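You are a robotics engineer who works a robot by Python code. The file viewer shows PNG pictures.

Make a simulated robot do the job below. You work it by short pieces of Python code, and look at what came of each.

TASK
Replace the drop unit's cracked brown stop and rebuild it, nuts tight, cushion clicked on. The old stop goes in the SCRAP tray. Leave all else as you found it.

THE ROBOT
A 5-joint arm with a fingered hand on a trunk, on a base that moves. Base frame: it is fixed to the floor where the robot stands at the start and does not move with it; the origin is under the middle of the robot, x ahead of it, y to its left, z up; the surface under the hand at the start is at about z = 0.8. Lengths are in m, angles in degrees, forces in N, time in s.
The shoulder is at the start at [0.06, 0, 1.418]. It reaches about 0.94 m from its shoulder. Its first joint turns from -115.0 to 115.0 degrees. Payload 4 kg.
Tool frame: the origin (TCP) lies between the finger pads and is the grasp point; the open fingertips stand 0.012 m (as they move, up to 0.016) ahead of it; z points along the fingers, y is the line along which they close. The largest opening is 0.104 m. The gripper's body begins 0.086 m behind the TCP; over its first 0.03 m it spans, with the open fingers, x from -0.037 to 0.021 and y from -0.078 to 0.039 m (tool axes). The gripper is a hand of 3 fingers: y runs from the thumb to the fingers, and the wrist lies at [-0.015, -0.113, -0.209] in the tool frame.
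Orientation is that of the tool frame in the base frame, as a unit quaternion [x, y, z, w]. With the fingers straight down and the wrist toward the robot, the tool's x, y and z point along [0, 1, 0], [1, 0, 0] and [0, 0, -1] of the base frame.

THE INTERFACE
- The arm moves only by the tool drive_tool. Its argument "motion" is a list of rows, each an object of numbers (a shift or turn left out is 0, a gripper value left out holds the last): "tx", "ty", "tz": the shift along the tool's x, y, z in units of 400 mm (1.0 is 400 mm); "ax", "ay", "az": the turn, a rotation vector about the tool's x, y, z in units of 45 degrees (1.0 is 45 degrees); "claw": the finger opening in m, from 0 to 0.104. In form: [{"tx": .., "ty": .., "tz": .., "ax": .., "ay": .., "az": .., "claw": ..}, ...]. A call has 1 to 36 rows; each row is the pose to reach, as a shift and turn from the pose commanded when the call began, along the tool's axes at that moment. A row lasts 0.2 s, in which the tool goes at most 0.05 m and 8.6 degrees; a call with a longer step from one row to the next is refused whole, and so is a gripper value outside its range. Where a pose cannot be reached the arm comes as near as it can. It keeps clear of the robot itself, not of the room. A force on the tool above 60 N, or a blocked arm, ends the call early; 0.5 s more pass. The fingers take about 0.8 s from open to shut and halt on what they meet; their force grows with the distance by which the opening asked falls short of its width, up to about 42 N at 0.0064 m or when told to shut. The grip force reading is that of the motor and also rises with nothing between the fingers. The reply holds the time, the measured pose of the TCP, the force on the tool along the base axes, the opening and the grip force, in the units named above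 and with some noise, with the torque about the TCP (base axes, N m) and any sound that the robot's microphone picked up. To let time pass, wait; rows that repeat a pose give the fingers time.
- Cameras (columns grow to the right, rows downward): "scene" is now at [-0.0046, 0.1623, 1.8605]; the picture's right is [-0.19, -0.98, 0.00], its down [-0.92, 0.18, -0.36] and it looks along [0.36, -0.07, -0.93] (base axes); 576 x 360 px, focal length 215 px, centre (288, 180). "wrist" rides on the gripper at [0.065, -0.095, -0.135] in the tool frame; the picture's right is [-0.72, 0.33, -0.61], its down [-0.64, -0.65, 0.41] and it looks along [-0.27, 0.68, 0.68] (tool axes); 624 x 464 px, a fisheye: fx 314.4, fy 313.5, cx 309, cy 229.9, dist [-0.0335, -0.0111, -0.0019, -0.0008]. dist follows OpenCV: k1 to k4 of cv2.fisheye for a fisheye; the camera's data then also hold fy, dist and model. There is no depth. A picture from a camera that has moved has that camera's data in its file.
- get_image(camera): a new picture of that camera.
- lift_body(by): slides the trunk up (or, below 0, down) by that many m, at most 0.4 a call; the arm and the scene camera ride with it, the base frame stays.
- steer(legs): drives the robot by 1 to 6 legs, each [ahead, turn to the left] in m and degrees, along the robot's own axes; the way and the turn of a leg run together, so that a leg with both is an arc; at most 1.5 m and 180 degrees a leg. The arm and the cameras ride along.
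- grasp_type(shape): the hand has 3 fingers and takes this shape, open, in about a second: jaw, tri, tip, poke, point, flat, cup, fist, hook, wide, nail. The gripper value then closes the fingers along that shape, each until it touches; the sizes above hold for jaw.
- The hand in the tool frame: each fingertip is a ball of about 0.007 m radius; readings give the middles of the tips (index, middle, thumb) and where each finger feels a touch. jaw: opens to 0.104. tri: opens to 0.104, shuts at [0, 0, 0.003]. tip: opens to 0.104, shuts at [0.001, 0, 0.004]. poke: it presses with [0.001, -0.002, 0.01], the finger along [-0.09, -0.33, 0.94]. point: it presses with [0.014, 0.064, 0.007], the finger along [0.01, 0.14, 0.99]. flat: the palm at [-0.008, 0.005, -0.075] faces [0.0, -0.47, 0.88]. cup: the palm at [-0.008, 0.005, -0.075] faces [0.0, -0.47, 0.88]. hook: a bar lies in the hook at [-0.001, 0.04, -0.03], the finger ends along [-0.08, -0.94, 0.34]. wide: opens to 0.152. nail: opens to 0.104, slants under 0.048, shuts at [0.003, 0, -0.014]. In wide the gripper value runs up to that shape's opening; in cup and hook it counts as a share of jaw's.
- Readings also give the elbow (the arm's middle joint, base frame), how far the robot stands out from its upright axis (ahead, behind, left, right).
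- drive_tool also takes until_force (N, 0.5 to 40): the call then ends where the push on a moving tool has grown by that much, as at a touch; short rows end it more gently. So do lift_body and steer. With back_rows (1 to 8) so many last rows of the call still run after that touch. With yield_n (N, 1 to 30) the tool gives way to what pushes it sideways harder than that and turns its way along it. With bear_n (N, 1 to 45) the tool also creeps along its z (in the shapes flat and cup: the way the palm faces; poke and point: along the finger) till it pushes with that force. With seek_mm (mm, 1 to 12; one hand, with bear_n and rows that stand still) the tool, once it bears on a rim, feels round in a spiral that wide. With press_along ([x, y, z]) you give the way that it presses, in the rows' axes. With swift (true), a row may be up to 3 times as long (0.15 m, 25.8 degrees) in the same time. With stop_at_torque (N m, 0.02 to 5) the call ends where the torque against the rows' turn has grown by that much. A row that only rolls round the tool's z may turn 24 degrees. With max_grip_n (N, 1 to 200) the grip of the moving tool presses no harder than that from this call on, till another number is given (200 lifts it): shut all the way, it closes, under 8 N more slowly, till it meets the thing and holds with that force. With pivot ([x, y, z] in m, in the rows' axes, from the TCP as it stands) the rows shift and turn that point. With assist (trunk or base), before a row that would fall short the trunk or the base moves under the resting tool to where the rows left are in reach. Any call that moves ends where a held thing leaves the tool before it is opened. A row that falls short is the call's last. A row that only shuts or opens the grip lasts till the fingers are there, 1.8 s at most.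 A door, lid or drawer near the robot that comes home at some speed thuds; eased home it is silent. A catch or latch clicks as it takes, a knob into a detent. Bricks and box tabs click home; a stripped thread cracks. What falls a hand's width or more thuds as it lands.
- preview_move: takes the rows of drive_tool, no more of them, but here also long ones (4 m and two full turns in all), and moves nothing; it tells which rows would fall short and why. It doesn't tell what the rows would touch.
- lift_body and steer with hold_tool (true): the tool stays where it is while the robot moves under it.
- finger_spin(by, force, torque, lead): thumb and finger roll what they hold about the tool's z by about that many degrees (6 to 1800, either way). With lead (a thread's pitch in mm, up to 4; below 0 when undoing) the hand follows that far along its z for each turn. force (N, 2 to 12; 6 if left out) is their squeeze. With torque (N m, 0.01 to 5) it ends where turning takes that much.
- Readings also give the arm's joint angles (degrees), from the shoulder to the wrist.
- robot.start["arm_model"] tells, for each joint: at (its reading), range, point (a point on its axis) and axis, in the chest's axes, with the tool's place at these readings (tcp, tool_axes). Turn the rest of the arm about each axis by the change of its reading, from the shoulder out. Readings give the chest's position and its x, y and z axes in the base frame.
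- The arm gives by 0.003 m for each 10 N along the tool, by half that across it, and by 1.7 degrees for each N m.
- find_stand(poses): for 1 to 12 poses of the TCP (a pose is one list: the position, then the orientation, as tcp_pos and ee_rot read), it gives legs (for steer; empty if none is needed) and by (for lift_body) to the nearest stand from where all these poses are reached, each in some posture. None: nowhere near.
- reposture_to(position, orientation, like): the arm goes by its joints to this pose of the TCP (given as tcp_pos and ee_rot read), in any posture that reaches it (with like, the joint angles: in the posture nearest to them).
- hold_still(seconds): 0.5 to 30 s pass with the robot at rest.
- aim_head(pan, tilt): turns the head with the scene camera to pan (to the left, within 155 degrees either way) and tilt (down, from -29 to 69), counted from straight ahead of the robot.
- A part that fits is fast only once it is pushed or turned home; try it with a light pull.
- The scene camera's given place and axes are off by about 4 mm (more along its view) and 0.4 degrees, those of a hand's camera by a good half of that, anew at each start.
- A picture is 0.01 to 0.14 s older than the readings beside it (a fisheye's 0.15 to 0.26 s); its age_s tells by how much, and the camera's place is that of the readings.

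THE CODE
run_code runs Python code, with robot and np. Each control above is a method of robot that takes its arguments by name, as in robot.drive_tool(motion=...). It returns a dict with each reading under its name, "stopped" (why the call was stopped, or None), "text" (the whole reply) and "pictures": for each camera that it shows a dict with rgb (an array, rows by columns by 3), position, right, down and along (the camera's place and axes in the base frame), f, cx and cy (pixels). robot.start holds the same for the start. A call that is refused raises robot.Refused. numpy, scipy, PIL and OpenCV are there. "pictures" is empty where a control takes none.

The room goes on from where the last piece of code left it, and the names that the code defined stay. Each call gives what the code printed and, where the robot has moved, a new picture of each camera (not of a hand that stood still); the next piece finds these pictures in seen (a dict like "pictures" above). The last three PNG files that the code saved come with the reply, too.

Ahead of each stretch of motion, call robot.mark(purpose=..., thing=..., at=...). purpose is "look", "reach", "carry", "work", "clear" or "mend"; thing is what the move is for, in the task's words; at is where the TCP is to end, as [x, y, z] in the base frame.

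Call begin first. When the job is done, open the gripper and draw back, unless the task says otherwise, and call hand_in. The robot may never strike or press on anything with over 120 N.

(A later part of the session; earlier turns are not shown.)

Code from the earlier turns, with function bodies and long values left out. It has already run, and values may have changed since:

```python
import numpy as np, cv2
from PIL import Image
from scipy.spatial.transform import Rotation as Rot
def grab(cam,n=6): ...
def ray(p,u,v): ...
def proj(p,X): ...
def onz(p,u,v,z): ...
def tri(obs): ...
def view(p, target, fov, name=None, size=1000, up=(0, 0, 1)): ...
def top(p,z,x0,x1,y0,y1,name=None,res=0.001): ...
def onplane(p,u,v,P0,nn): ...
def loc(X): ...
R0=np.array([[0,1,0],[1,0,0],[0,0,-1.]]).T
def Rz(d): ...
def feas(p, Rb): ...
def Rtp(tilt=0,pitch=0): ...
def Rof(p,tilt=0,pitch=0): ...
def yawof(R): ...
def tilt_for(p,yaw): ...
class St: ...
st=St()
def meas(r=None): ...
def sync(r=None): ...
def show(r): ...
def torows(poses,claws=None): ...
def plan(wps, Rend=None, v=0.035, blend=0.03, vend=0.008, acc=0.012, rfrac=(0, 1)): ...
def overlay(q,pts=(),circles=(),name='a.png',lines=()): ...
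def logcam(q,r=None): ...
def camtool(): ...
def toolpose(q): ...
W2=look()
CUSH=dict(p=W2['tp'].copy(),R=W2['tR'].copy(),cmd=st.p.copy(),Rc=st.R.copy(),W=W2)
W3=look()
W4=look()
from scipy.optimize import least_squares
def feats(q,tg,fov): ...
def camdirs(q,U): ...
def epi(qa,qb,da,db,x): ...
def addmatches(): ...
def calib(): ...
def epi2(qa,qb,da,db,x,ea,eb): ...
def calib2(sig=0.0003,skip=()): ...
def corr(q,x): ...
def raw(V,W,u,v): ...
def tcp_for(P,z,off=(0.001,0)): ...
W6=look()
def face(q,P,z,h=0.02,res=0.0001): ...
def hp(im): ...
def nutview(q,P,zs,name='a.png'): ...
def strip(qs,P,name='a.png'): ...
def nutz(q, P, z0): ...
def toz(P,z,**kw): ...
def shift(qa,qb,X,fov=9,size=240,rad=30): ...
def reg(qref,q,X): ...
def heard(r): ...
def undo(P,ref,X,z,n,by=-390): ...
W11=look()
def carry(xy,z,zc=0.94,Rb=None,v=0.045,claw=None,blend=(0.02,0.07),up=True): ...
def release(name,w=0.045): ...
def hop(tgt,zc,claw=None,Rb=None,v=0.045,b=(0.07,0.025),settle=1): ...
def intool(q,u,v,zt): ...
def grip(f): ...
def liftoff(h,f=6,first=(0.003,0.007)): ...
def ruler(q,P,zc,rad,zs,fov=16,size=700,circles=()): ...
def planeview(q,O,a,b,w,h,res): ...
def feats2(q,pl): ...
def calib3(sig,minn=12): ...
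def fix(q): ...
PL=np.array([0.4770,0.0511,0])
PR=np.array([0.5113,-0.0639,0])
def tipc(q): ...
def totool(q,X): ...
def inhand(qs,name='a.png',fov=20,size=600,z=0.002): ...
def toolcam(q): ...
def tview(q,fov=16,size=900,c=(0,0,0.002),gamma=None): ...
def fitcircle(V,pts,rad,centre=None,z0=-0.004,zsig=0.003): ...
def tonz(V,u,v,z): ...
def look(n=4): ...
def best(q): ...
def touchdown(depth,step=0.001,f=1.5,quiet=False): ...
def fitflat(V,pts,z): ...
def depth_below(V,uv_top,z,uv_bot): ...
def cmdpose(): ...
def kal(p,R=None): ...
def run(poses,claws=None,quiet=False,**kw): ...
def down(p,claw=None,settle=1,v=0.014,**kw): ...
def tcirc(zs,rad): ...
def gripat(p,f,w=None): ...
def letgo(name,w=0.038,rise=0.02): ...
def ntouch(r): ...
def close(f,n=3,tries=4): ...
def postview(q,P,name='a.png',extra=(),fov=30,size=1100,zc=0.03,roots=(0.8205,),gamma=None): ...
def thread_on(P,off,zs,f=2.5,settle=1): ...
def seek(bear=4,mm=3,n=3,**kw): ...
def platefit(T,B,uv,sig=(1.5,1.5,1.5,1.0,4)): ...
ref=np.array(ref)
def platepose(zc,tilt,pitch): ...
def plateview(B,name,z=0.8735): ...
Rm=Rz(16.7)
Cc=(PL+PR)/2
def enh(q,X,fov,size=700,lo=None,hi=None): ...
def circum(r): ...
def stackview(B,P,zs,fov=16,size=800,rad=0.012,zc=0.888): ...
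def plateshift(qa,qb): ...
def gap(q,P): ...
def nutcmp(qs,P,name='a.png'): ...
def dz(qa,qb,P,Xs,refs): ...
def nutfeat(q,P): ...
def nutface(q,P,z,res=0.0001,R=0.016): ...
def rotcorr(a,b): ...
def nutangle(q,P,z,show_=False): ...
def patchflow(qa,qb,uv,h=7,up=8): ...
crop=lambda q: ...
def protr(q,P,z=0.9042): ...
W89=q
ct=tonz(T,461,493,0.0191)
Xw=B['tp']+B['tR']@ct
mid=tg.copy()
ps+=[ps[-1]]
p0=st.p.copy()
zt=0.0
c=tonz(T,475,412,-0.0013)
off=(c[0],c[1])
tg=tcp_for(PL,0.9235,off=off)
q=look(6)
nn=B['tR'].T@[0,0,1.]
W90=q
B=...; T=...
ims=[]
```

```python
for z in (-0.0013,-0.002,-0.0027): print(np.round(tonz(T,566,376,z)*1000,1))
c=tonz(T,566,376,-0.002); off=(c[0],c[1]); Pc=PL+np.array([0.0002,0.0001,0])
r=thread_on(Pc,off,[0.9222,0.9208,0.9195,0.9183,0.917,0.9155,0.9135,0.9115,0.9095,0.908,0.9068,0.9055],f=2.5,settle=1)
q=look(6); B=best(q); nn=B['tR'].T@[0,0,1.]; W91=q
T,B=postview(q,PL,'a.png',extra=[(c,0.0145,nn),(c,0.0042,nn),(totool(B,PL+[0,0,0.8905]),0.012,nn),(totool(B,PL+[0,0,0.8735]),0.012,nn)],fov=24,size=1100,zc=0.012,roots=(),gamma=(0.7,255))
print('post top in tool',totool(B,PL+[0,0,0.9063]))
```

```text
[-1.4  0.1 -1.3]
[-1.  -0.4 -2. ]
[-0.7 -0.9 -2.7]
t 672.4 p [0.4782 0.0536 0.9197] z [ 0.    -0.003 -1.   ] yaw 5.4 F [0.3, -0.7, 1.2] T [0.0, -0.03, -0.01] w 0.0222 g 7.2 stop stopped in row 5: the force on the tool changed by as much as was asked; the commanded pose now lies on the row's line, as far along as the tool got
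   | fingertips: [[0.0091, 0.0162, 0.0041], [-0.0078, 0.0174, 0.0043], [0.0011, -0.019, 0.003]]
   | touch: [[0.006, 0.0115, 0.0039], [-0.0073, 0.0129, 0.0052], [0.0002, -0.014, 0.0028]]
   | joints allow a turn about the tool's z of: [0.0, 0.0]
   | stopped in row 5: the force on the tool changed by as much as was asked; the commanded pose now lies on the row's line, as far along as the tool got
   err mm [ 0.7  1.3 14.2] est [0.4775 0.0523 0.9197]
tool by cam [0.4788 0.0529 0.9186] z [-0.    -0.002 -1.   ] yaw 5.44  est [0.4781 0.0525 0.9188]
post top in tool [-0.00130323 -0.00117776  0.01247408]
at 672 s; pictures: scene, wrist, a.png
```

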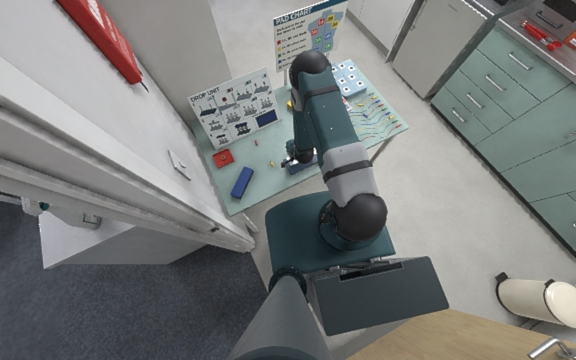

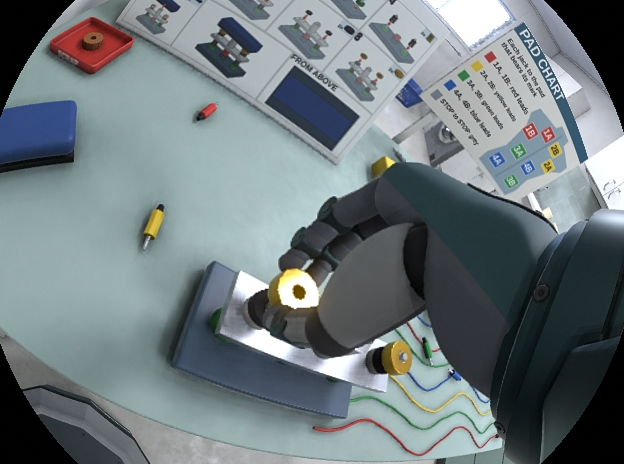

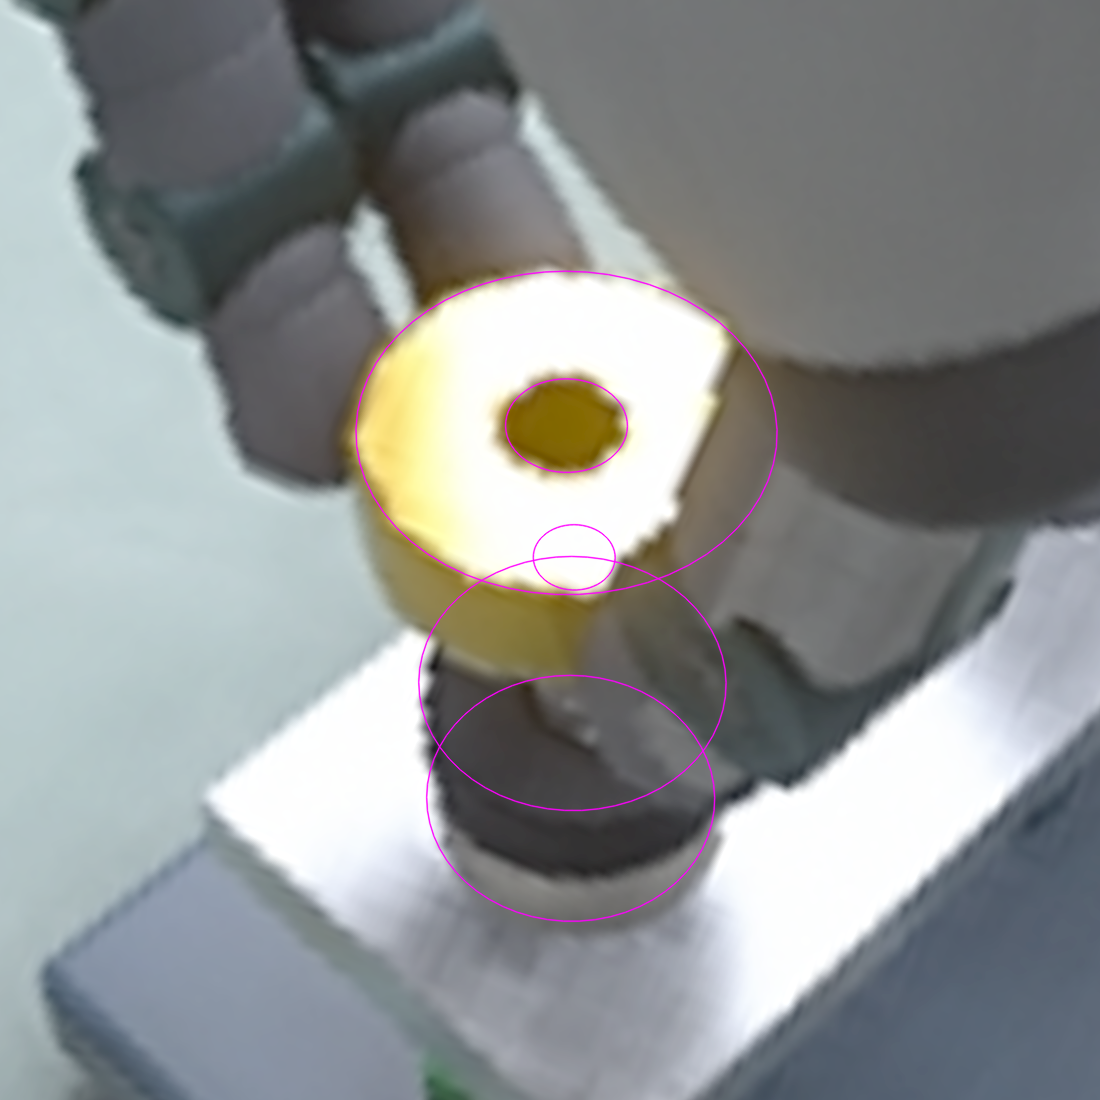

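```python
def camdelta(qa,qb,Xs):
    # pose of camera b relative to camera a (taken as right): small turn and shift from tracked features
    A=best(qa); Bq=best(qb); obs=[]
    for X in Xs:
        s,cc=shift(A,Bq,X,fov=8,rad=35)
        if cc>0.8: obs.append((np.array(X),np.array(X)+s))
    o=Bq['position']
    def res(x):
        Rr=Rot.from_rotvec(x[3:]).as_matrix(); e=[]
        for X,Y in obs:
            a=Rr@(Y-o); a/=np.linalg.norm(a); b=X-(o+x[:3]); b/=np.linalg.norm(b); e+=list((a-b)/0.0008)
        return e+list(x[3:]/0.003)+list(x[:3]/0.002)
    s=least_squares(res,np.zeros(6),loss='soft_l1',x_scale=1e-3); Rr=Rot.from_rotvec(s.x[3:]).as_matrix()
    tp=o+s.x[:3]+Rr@(Bq['tp']-o); print('n',len(obs),'rms',round(float(np.sqrt(np.mean(s.fun**2))),2),'turn',np.round(np.degrees(s.x[3:]),2),'tool',np.round(tp,4))
    return tp,Rr@Bq['tR']
FX=[np.array([0.5144,0.0914,0.8205]),Cc+Rm@[-0.045,0.09,0]+[0,0,0.82],np.array([0.4744,-0.1064,0.8205]),ref[0],ref[1],ref[2],PR+[0,0,0.906],np.array([0.506,0.153,0.805]),np.array([0.655,0.22,0.805]),np.array([0.59,0.413,0.812]),np.array([0.46,0.26,0.825])]
tp,tR=camdelta(W90,W91,FX); print('post in tool',np.round(tR.T@(PL+[0,0,0.9063]-tp)*1000,1))
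for ref_ in ('W75','W24','W11'):
    tp,tR=camdelta(globals()[ref_],W91,FX); print(ref_,'post in tool',np.round(tR.T@(PL+[0,0,0.9063]-tp)*1000,1))
```

```text
n 10 rms 3.22 turn [-0.11 -0.02 -0.09] tool [0.4792 0.0531 0.9201]
post in tool [-1.8 -2.4 13.8]
n 10 rms 2.92 turn [-0.06 -0.21  0.01] tool [0.479  0.0527 0.9194]
W75 post in tool [-1.3 -2.2 13.1]
n 8 rms 3.78 turn [-0.17 -0.25 -0.01] tool [0.4791 0.053  0.9207]
W24 post in tool [-1.7 -2.3 14.4]
n 9 rms 0.92 turn [-0.15 -0.05 -0.03] tool [0.4795 0.053  0.9205]
W11 post in tool [-1.6 -2.7 14.2]
at 672 s; pictures: none, as the robot has not moved
```

```python
p0=st.p.copy(); d=np.array([-0.0022,-0.0005,0])
ps=[p0+d*0.4+[0,0,0.0012],p0+d+[0,0,0.0016],p0+d+[0,0,0.001]]+[p0+d+[0,0,-z] for z in (0,0.0012,0.0025,0.004,0.006,0.008,0.0098,0.0112,0.0125,0.0135,0.0135)]
r=run([(p,feas(p,st.R)) for p in ps],until_force=3)
q=look(6); B=best(q); nn=B['tR'].T@[0,0,1.]; W92=q
T,B=postview(q,PL,'a.png',extra=[(c,0.0145,nn),(c,0.0042,nn),(totool(B,PL+[0,0,0.8905]),0.012,nn),(totool(B,PL+[0,0,0.8735]),0.012,nn)],fov=24,size=1100,zc=0.012,roots=(),gamma=(0.7,255))
tp,tR=camdelta(W11,W92,FX); print('post in tool',np.round(tR.T@(PL+[0,0,0.9063]-tp)*1000,1))
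```

```text
t 675.5 p [0.4771 0.0515 0.909 ] z [ 0.    -0.003 -1.   ] yaw 5.4 F [3.3, 0.0, -0.6] T [-0.02, -0.01, -0.05] w 0.0202 g 7.1 stop stopped in row 13: the force on the tool changed by as much as was asked; the commanded pose now lies on the row's line, as far along as the tool got
   | fingertips: [[0.0091, 0.0162, 0.0041], [-0.0078, 0.0174, 0.0043], [0.0011, -0.019, 0.003]]
   | touch: [[0.0061, 0.0122, 0.0046], [-0.0085, 0.0136, 0.004], [-0.0006, -0.0128, 0.0021]]
   | joints allow a turn about the tool's z of: [0.0, 0.0]
   | stopped in row 13: the force on the tool changed by as much as was asked; the commanded pose now lies on the row's line, as far along as the tool got
   err mm [ 1.2 -0.5  3.7] est [0.4759 0.052  0.909 ]
tool by cam [0.476  0.0528 0.9076] z [ 0.002 -0.003 -1.   ] yaw 5.42  est [0.4759 0.0523 0.9078]
n 8 rms 2.24 turn [0.06 0.17 0.01] tool [0.4767 0.0524 0.9096]
post in tool [-1.3  0.2  3.3]
at 675 s; pictures: scene, wrist, a.png
```

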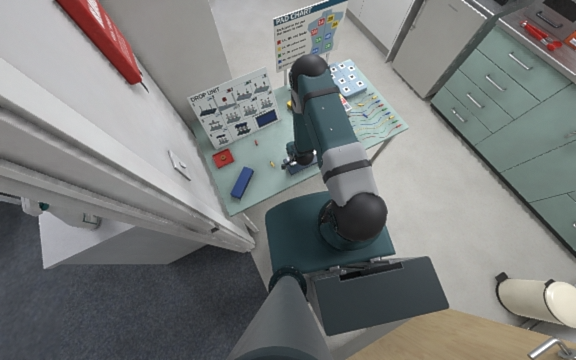

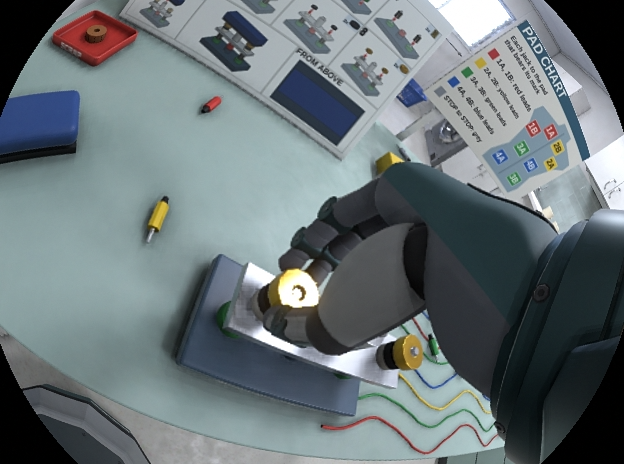

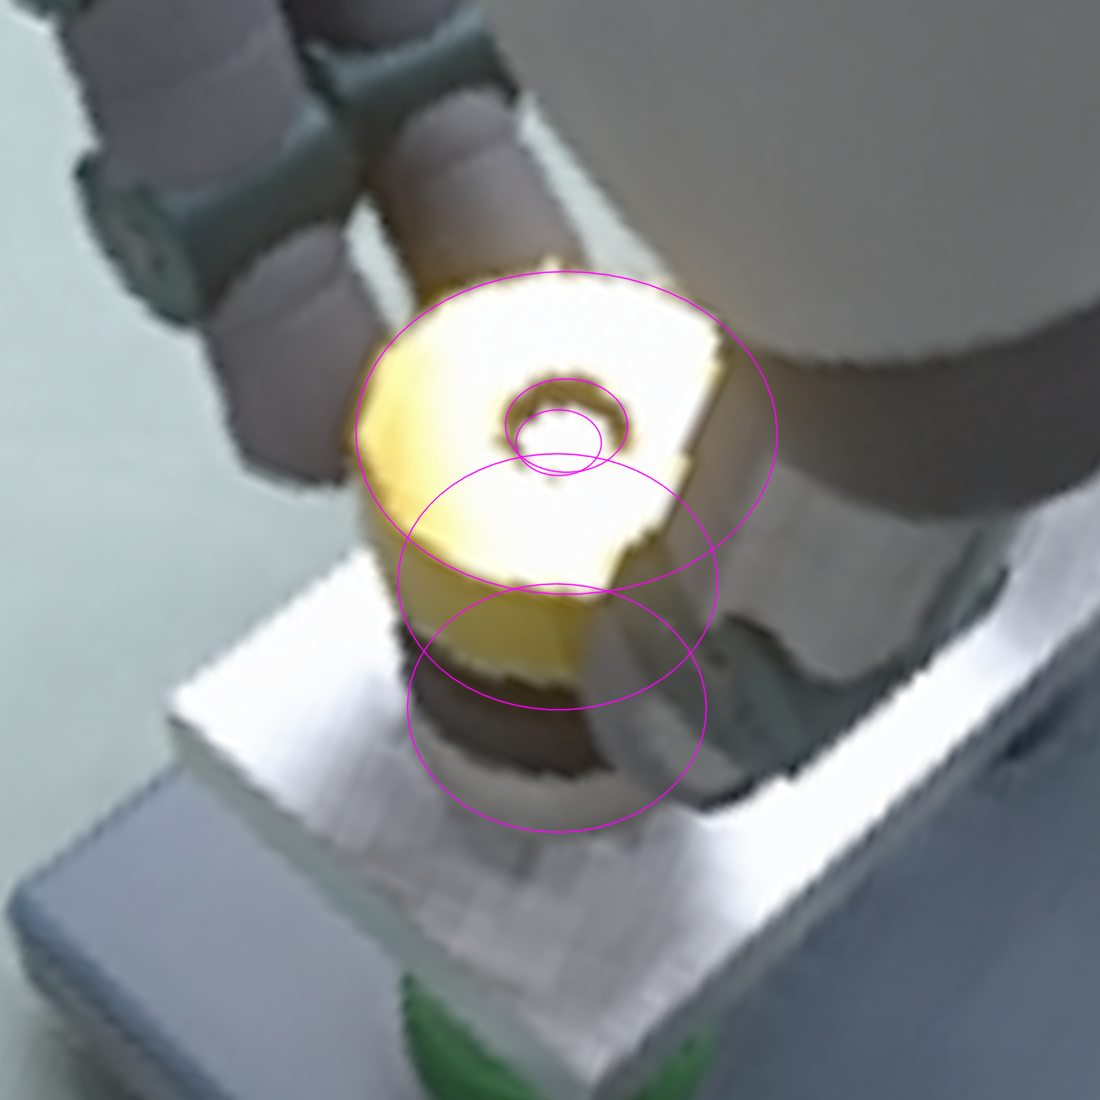

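```python
p0=st.p.copy(); tg=tcp_for(PL,0.9042,off=(0.0,-0.0006))
robot.mark(purpose='reach',thing='left nut',at=[float(v) for v in tg])
r=run([(p0,st.R),(p0,st.R),((p0+tg)/2,st.R),(tg,feas(tg,st.R))],[0.032,0.042,0.042,0.042])
r=robot.grasp_type(shape='tip'); st.last=r; show(r)
q=look(6); B=best(q); W93=q
tp,tR=camdelta(W11,W93,FX); print('post in tool',np.round(tR.T@(PL+[0,0,0.9063]-tp)*1000,1), gap(q,PL), 'orig',gap(W6,PL))
nutcmp((W6,W93),PL)
```

```text
t 677.8 p [0.4778 0.0512 0.9047] z [-0.001 -0.001 -1.   ] yaw 4.9 F [-0.4, -0.2, -0.3] T [0.02, -0.02, 0.04] w 0.0387 g 0.0 stop None
   | fingertips: [[0.0092, 0.0278, 0.0036], [-0.0078, 0.028, 0.004], [-0.0003, -0.0301, 0.0025]]
   | joints allow a turn about the tool's z of: [0.0, 0.0]
   err mm [0.2 0.  0.5] est [0.4777 0.0512 0.9045]
t 678.7 p [0.477  0.0517 0.9062] z [-0.001 -0.001 -1.   ] yaw 4.9 F [-0.5, -0.9, -0.6] T [0.02, 0.01, -0.02] w 0.0911 g 0.0 stop None
   | fingertips: [[0.0011, 0.0574, 0.0012], [-0.0089, -0.0038, -0.0452], [0.0007, -0.0587, 0.0027]]
tool by cam [0.4782 0.0507 0.9049] z [-0.001 -0.    -1.   ] yaw 4.96  est [0.4778 0.051  0.9046]
n 8 rms 4.41 turn [-0.    0.12  0.05] tool [0.4773 0.0507 0.9068]
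post in tool [ 0.4 -0.3  0.5] (16.85, 0.8983, 0.8814) orig (11.85, 0.8924, 0.8806)
at 679 s; pictures: scene, wrist, a.png
```

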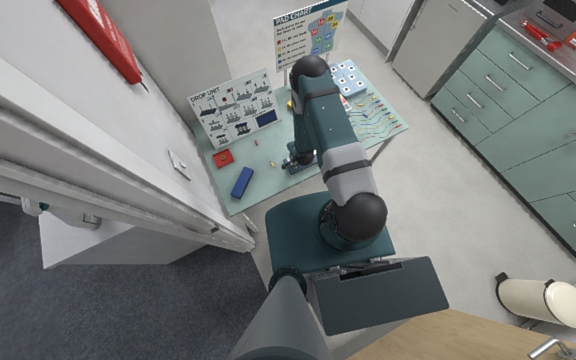

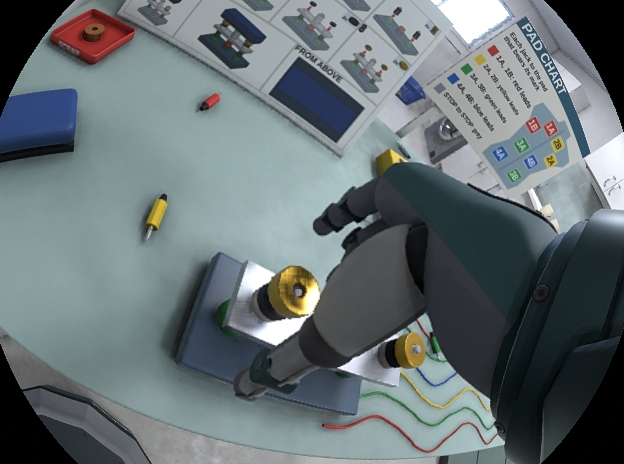

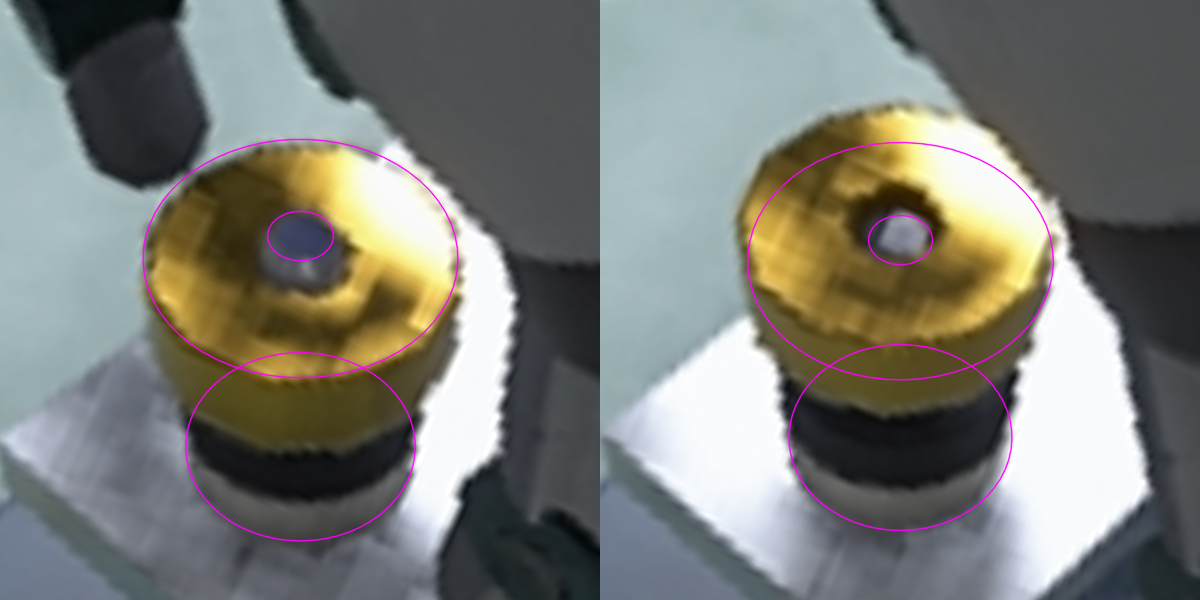

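```python
robot.mark(purpose='work',thing='left nut',at=[float(v) for v in st.p])
g0=gap(W93,PL)[0]; WL=[W93]
for k in range(3):
    r=robot.finger_spin(by=390,force=6); st.last=r; show(r)
    q=look(6); WL.append(q); g=gap(q,PL); print(g)
    if not (1.0<g0-g[0]<2.3): break
    g0=g[0]
nutcmp((W6,WL[-2],WL[-1]),PL)
```

```text
t 708.0 p [0.4787 0.0509 0.9037] z [-0.001 -0.001 -1.   ] yaw 4.9 F [0.3, -0.2, -0.1] T [0.04, 0.01, -0.01] w 0.0286 g 0.0 stop None
   | mean force: [0.61, 0.14, -0.1]
   | fingertips: [[0.0076, 0.0212, 0.0052], [-0.0079, -0.004, -0.0514], [-0.0068, -0.0234, 0.0032]]
   | fingers rolled: 391.0
   | strokes: 12
tool by cam [0.4781 0.0506 0.9049] z [-0.001 -0.    -1.   ] yaw 4.95  est [0.4778 0.051  0.9046]
(15.42, 0.8967, 0.8812)
t 732.6 p [0.4787 0.051  0.9037] z [-0.001 -0.001 -1.   ] yaw 4.9 F [-0.2, -0.3, 0.2] T [0.01, 0.05, -0.01] w 0.0253 g 0.0 stop None
   | mean force: [-0.62, -0.03, -0.16]
   | fingertips: [[0.0063, 0.0219, 0.0049], [-0.0093, -0.004, -0.0517], [-0.0066, -0.0233, 0.0037]]
   | fingers rolled: 391.0
   | strokes: 11
tool by cam [0.4782 0.0507 0.9049] z [-0.001 -0.    -1.   ] yaw 4.96  est [0.4778 0.051  0.9046]
(14.1, 0.8952, 0.8811)
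t 757.1 p [0.4787 0.051  0.9037] z [-0.001 -0.001 -1.   ] yaw 4.9 F [-1.2, 0.2, -0.2] T [0.03, 0.0, -0.01] w 0.03 g 0.0 stop None
   | mean force: [0.14, -0.43, 0.03]
   | fingertips: [[0.0058, 0.0233, 0.0029], [-0.0093, -0.0029, -0.045], [-0.0058, -0.0242, 0.0037]]
   | fingers rolled: 391.0
   | strokes: 11
tool by cam [0.4782 0.0507 0.9049] z [-0.001 -0.    -1.   ] yaw 4.96  est [0.4778 0.051  0.9046]
(12.6, 0.8935, 0.8809)
at 757 s; pictures: scene, wrist, a.png
```

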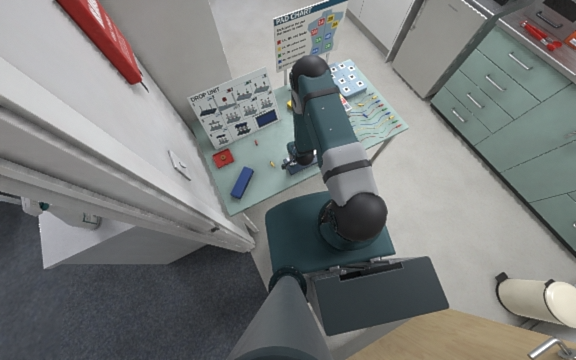

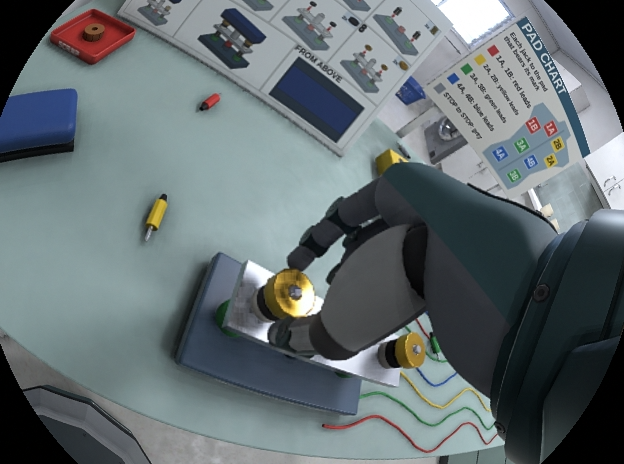

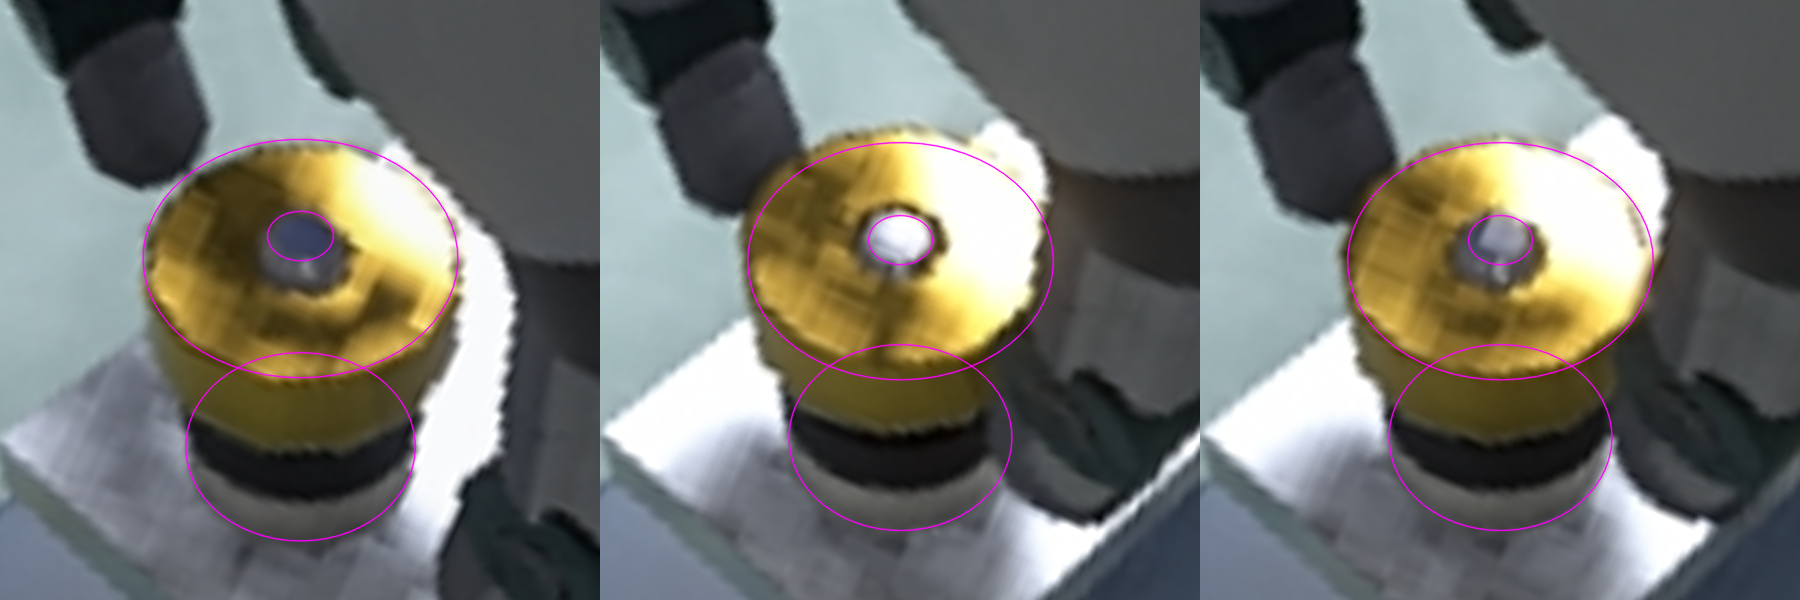

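```python
r=robot.finger_spin(by=190,force=12); st.last=r; show(r)
q=look(8); WL.append(q); print(gap(q,PL))
r=robot.finger_spin(by=75,force=12); st.last=r; show(r)
q=look(8); WL.append(q); print(gap(q,PL))
ims=[]
for Q in WL[-3:]:
    Q=best(Q); im=top(Q,0.9042,PL[0]-0.021,PL[0]+0.018,PL[1]-0.018,PL[1]+0.021,None,0.000065); ims.append(im[:600,:600])
Image.fromarray(np.hstack(ims)).save('b.png')
nutcmp((W6,WL[-2],WL[-1]),PL)
```

```text
t 769.8 p [0.4787 0.0513 0.9037] z [-0.001 -0.001 -1.   ] yaw 4.9 F [-0.2, -0.5, 0.7] T [0.04, -0.02, 0.0] w 0.0346 g 0.1 stop it turns too hard, or the strokes slip, at about 0.16 N m
   | mean force: [-1.8, -1.08, 0.02]
   | fingertips: [[0.0029, 0.0243, 0.0039], [-0.0086, -0.0038, -0.0499], [-0.0042, -0.0236, 0.0032]]
   | fingers rolled: 168.0
   | strokes: 5
   | stopped: it turns too hard, or the strokes slip, at about 0.16 N m
tool by cam [0.4781 0.0511 0.9049] z [-0.    -0.001 -1.   ] yaw 4.98  est [0.4778 0.051  0.9046]
(12.37, 0.8932, 0.8808)
t 782.9 p [0.4788 0.051  0.9037] z [-0.001 -0.001 -1.   ] yaw 4.9 F [0.2, -0.2, 0.2] T [-0.03, -0.01, -0.01] w 0.0317 g 0.1 stop None
   | mean force: [-1.15, -0.18, 0.21]
   | fingertips: [[0.0091, 0.022, 0.0036], [-0.0084, -0.0036, -0.0512], [-0.0081, -0.0219, 0.003]]
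   | fingers rolled: 74.0
   | strokes: 5
tool by cam [0.4783 0.0507 0.9049] z [-0.001 -0.    -1.   ] yaw 4.96  est [0.4778 0.051  0.9046]
(12.3, 0.8929, 0.8806)
at 783 s; pictures: scene, wrist, b.png, a.png
```

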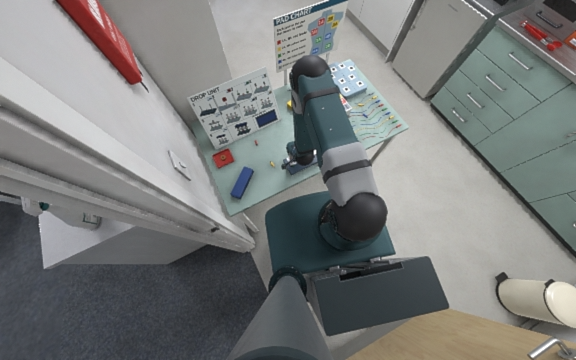

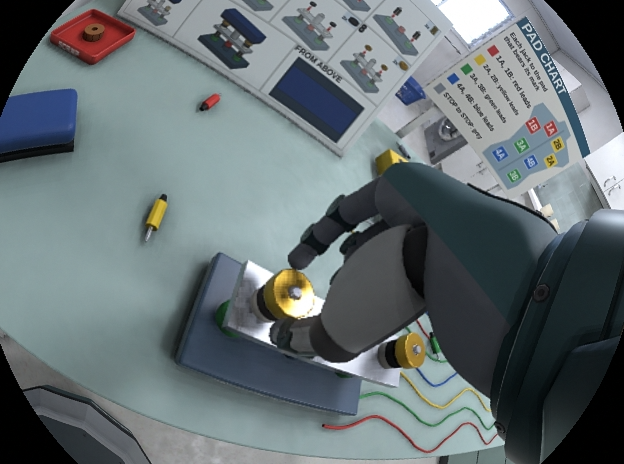

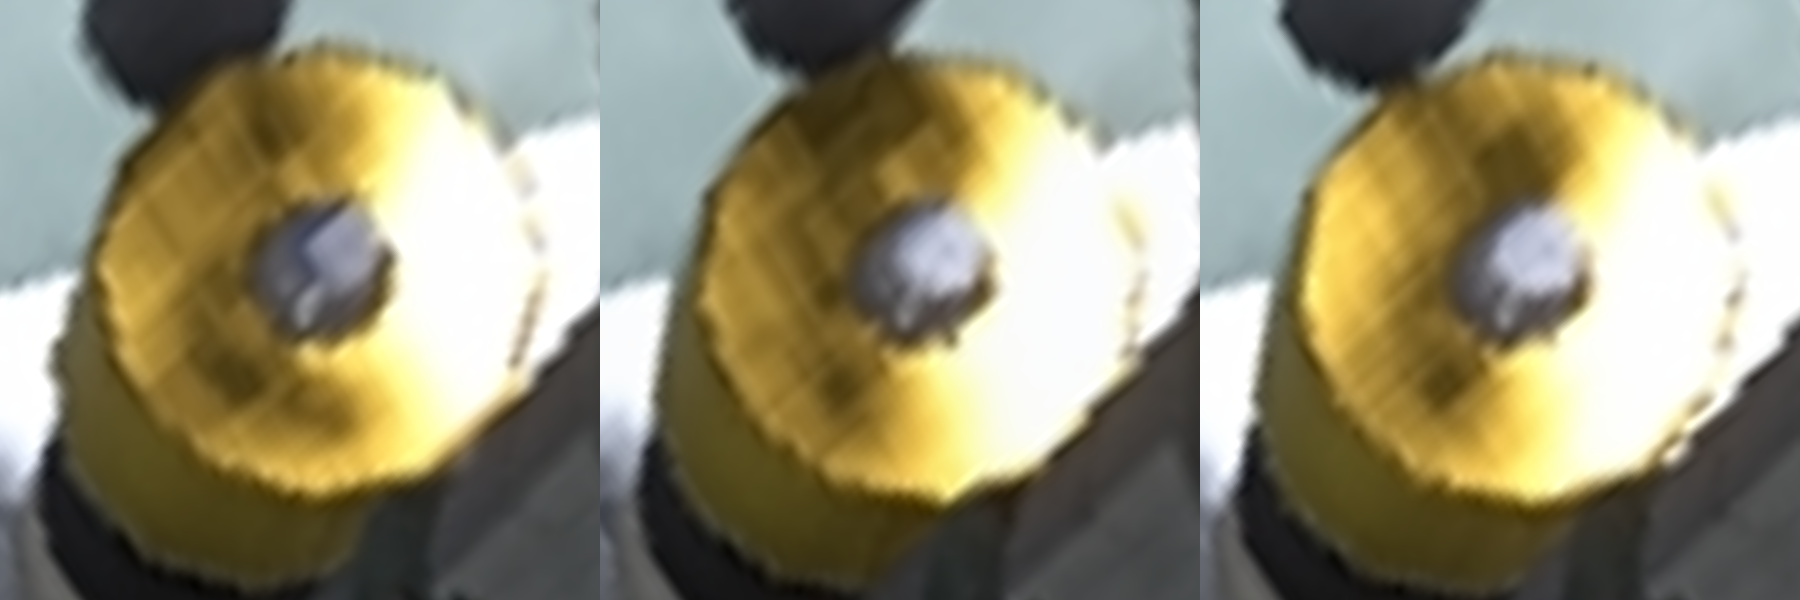

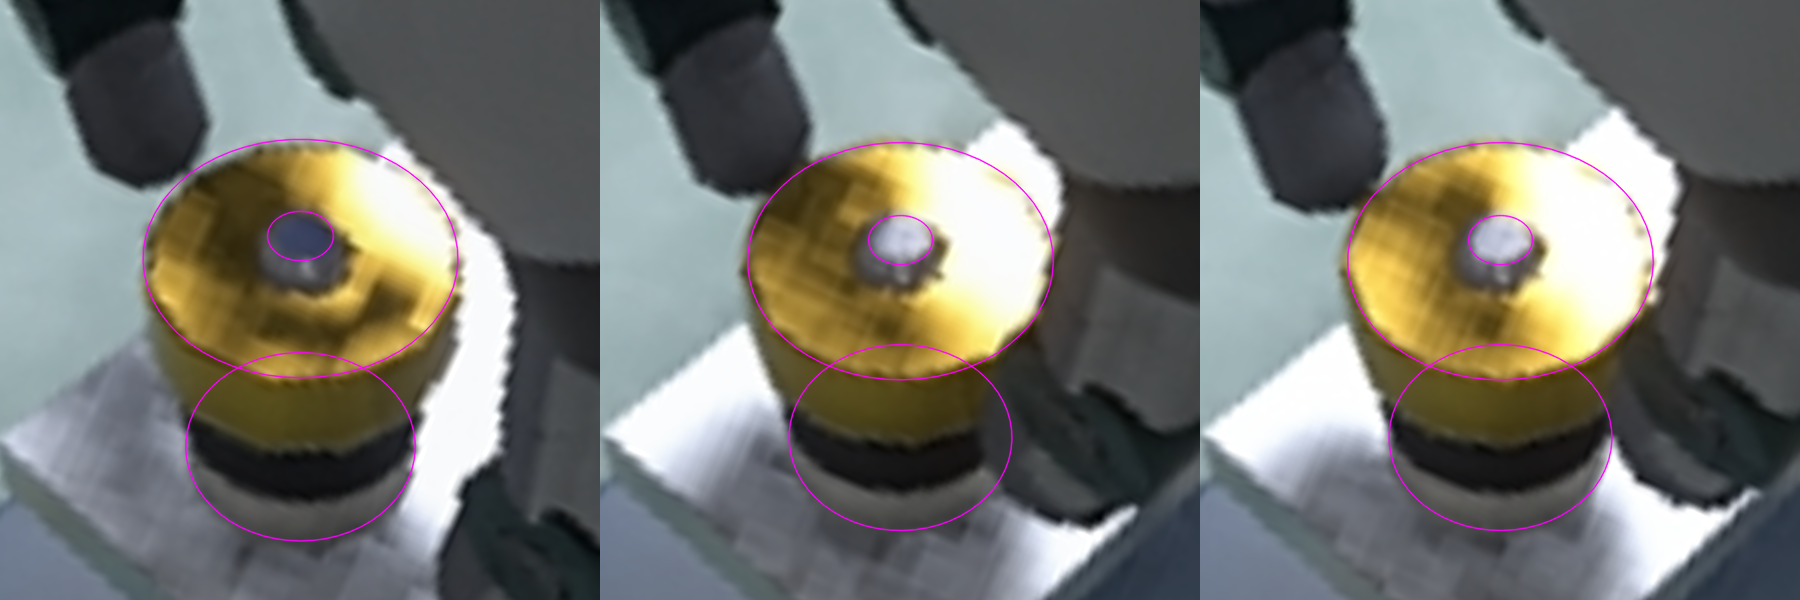

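```python
print({k:(np.round(v,4).tolist() if isinstance(v,np.ndarray) else type(v).__name__) for k,v in CUSH.items()})
Image.fromarray(np.vstack([np.hstack([W2['rgb'],W3['rgb']]),np.hstack([W4['rgb'],W89['rgb']])])).resize((1872,1392)).save('a.png')
for k in ('W2','W3','W4'): show(globals()[k]['r'])
```

```text
{'p': [0.4951, -0.0069, 0.9246], 'R': [[-0.2852, 0.9559, 0.0694], [0.9266, 0.2935, -0.235], [-0.2451, -0.0027, -0.9695]], 'cmd': [0.4945, -0.008, 0.923], 'Rc': [[-0.2803, 0.9573, 0.0704], [0.9285, 0.289, -0.2331], [-0.2435, 0.0, -0.9699]], 'W': 'dict', 'put': [0.43, 0.325, 0.8143], 'putR': [[-0.8327, 0.5127, 0.209], [0.4973, 0.8586, -0.1248], [-0.2435, 0.0, -0.9699]], 'W4': 'dict'}
t 4.8 p [ 0.4956 -0.0067  0.924 ] z [ 0.071 -0.235 -0.969] yaw 17.1 F [0.2, -1.1, 0.0] T [0.04, -0.05, 0.03] w 0.0516 g 29.9 stop None
   | fingertips: [[0.0059, 0.0315, 0.0035], [-0.0113, 0.0323, 0.0037], [0.0005, -0.0344, 0.0027]]
   | touch: [[0.0059, 0.028, 0.0025], [-0.0112, 0.0289, 0.0046], [0.0004, -0.029, 0.0027]]
   | joints allow a turn about the tool's z of: [0.0, 0.0]
t 6.8 p [ 0.4937 -0.009   0.9584] z [ 0.071 -0.238 -0.969] yaw 17.0 F [0.8, 0.8, -0.8] T [0.03, -0.01, -0.04] w 0.0452 g 30.3 stop None
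   | fingertips: [[0.007, 0.032, 0.004], [-0.0113, 0.0323, 0.0037], [0.0007, -0.0328, 0.0025]]
   | touch: [[0.0066, 0.0279, 0.0029], [-0.0111, 0.029, 0.0035], [0.0004, -0.0289, 0.0012]]
   | joints allow a turn about the tool's z of: [0.0, 0.0]
   | heard: pop
t 11.6 p [0.4283 0.3261 0.8136] z [ 0.209 -0.123 -0.97 ] yaw 59.3 F [0.0, -0.2, -1.2] T [0.02, -0.04, 0.0] w 0.0445 g 29.8 stop stopped in row 5: the force on the tool changed by as much as was asked; the commanded pose now lies on the row's line, as far along as the tool got
   | fingertips: [[0.0045, 0.031, 0.0041], [-0.0113, 0.0323, 0.0037], [-0.0009, -0.0332, 0.0023]]
   | touch: [[0.0056, 0.0277, 0.0029], [-0.0111, 0.0288, 0.0045], [-0.0002, -0.0286, 0.0017]]
   | joints allow a turn about the tool's z of: [0.0, 0.0]
   | stopped in row 5: the force on the tool changed by as much as was asked; the commanded pose now lies on the row's line, as far along as the tool got
at 783 s; pictures: a.png
```

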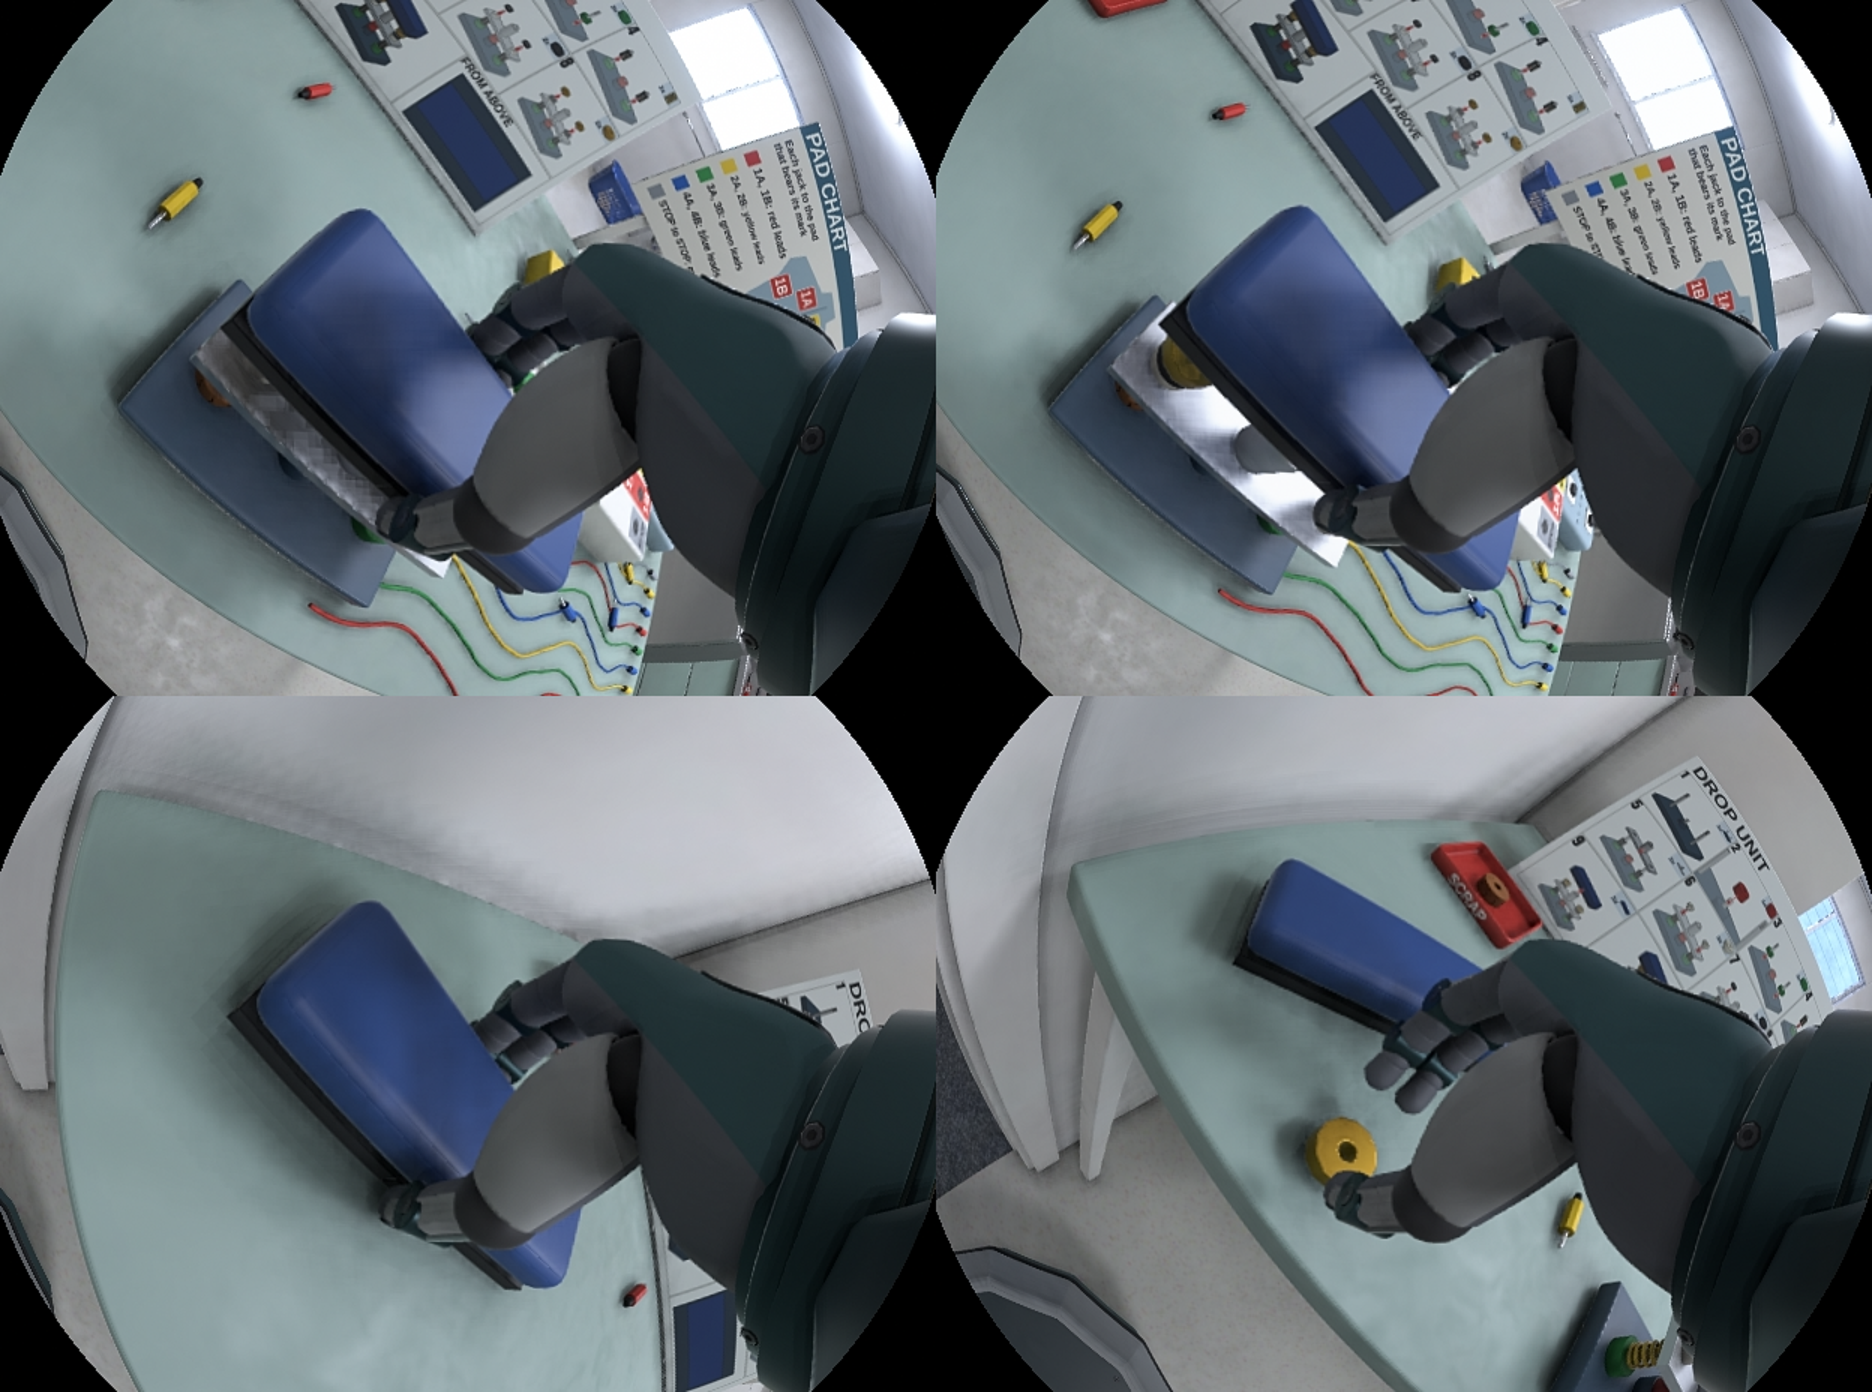

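```python
WN=WL[-1]
p0=st.p.copy()
robot.mark(purpose='clear',thing='left nut',at=[float(p0[0]),float(p0[1]),0.94])
r=run([(p0+[0,0,0.001],st.R),(p0+[0,0,0.005],st.R)],[0.042,0.046],quiet=True)
gp=np.array([0.4283,0.3263,0.8152]); Rg=feas(gp,CUSH['putR']); print(yawof(Rg))
robot.mark(purpose='reach',thing='cushion',at=[float(v) for v in gp])
tg=np.array([gp[0],gp[1],0.872])
ps=plan([[p0[0],p0[1],0.945],[tg[0],tg[1],0.93],tg],feas(tg,Rg),v=0.042,blend=[0.02,0.05],rfrac=(0.12,0.95))
r=run(ps,[0.08]*len(ps))
r=robot.grasp_type(shape='jaw'); st.last=r; show(r); st.fresh=True
q=look(6); W94=q; B=best(q)
Image.fromarray(q['rgb']).resize((1248,928)).save('w.png')
im=top(B,0.80,0.33,0.53,0.22,0.43,None,0.00025); im2=top(best(W4),0.80,0.33,0.53,0.22,0.43,None,0.00025)
Image.fromarray(np.hstack([im2,im])).save('a.png')
```

```text
59.4000946443424
t 786.8 p [0.4274 0.3262 0.8718] z [ 0.213 -0.124 -0.969] yaw 59.5 F [-0.3, -0.3, -0.5] T [0.0, 0.01, -0.01] w 0.0797 g 0.0 stop None
   | fingertips: [[-0.0002, 0.0481, 0.0046], [-0.0088, -0.0039, -0.0468], [-0.0007, -0.0484, 0.0029]]
   | joints allow a turn about the tool's z of: [0.0, 0.0]
   err mm [-0.9 -0.1 -0.2] est [0.4275 0.3262 0.8718]
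t 787.7 p [0.4277 0.3263 0.872 ] z [ 0.213 -0.124 -0.969] yaw 59.5 F [0.5, 0.0, 0.3] T [0.04, 0.0, 0.01] w 0.0938 g 0.1 stop None
   | fingertips: [[0.0057, 0.0579, 0.0026], [-0.0109, 0.0515, 0.005], [0.0002, -0.0595, 0.0005]]
tool by cam [0.4284 0.3274 0.8722] z [ 0.213 -0.123 -0.969] yaw 59.53  est [0.4279 0.3268 0.872 ]
at 791 s; pictures: scene, wrist, w.png, a.png
```

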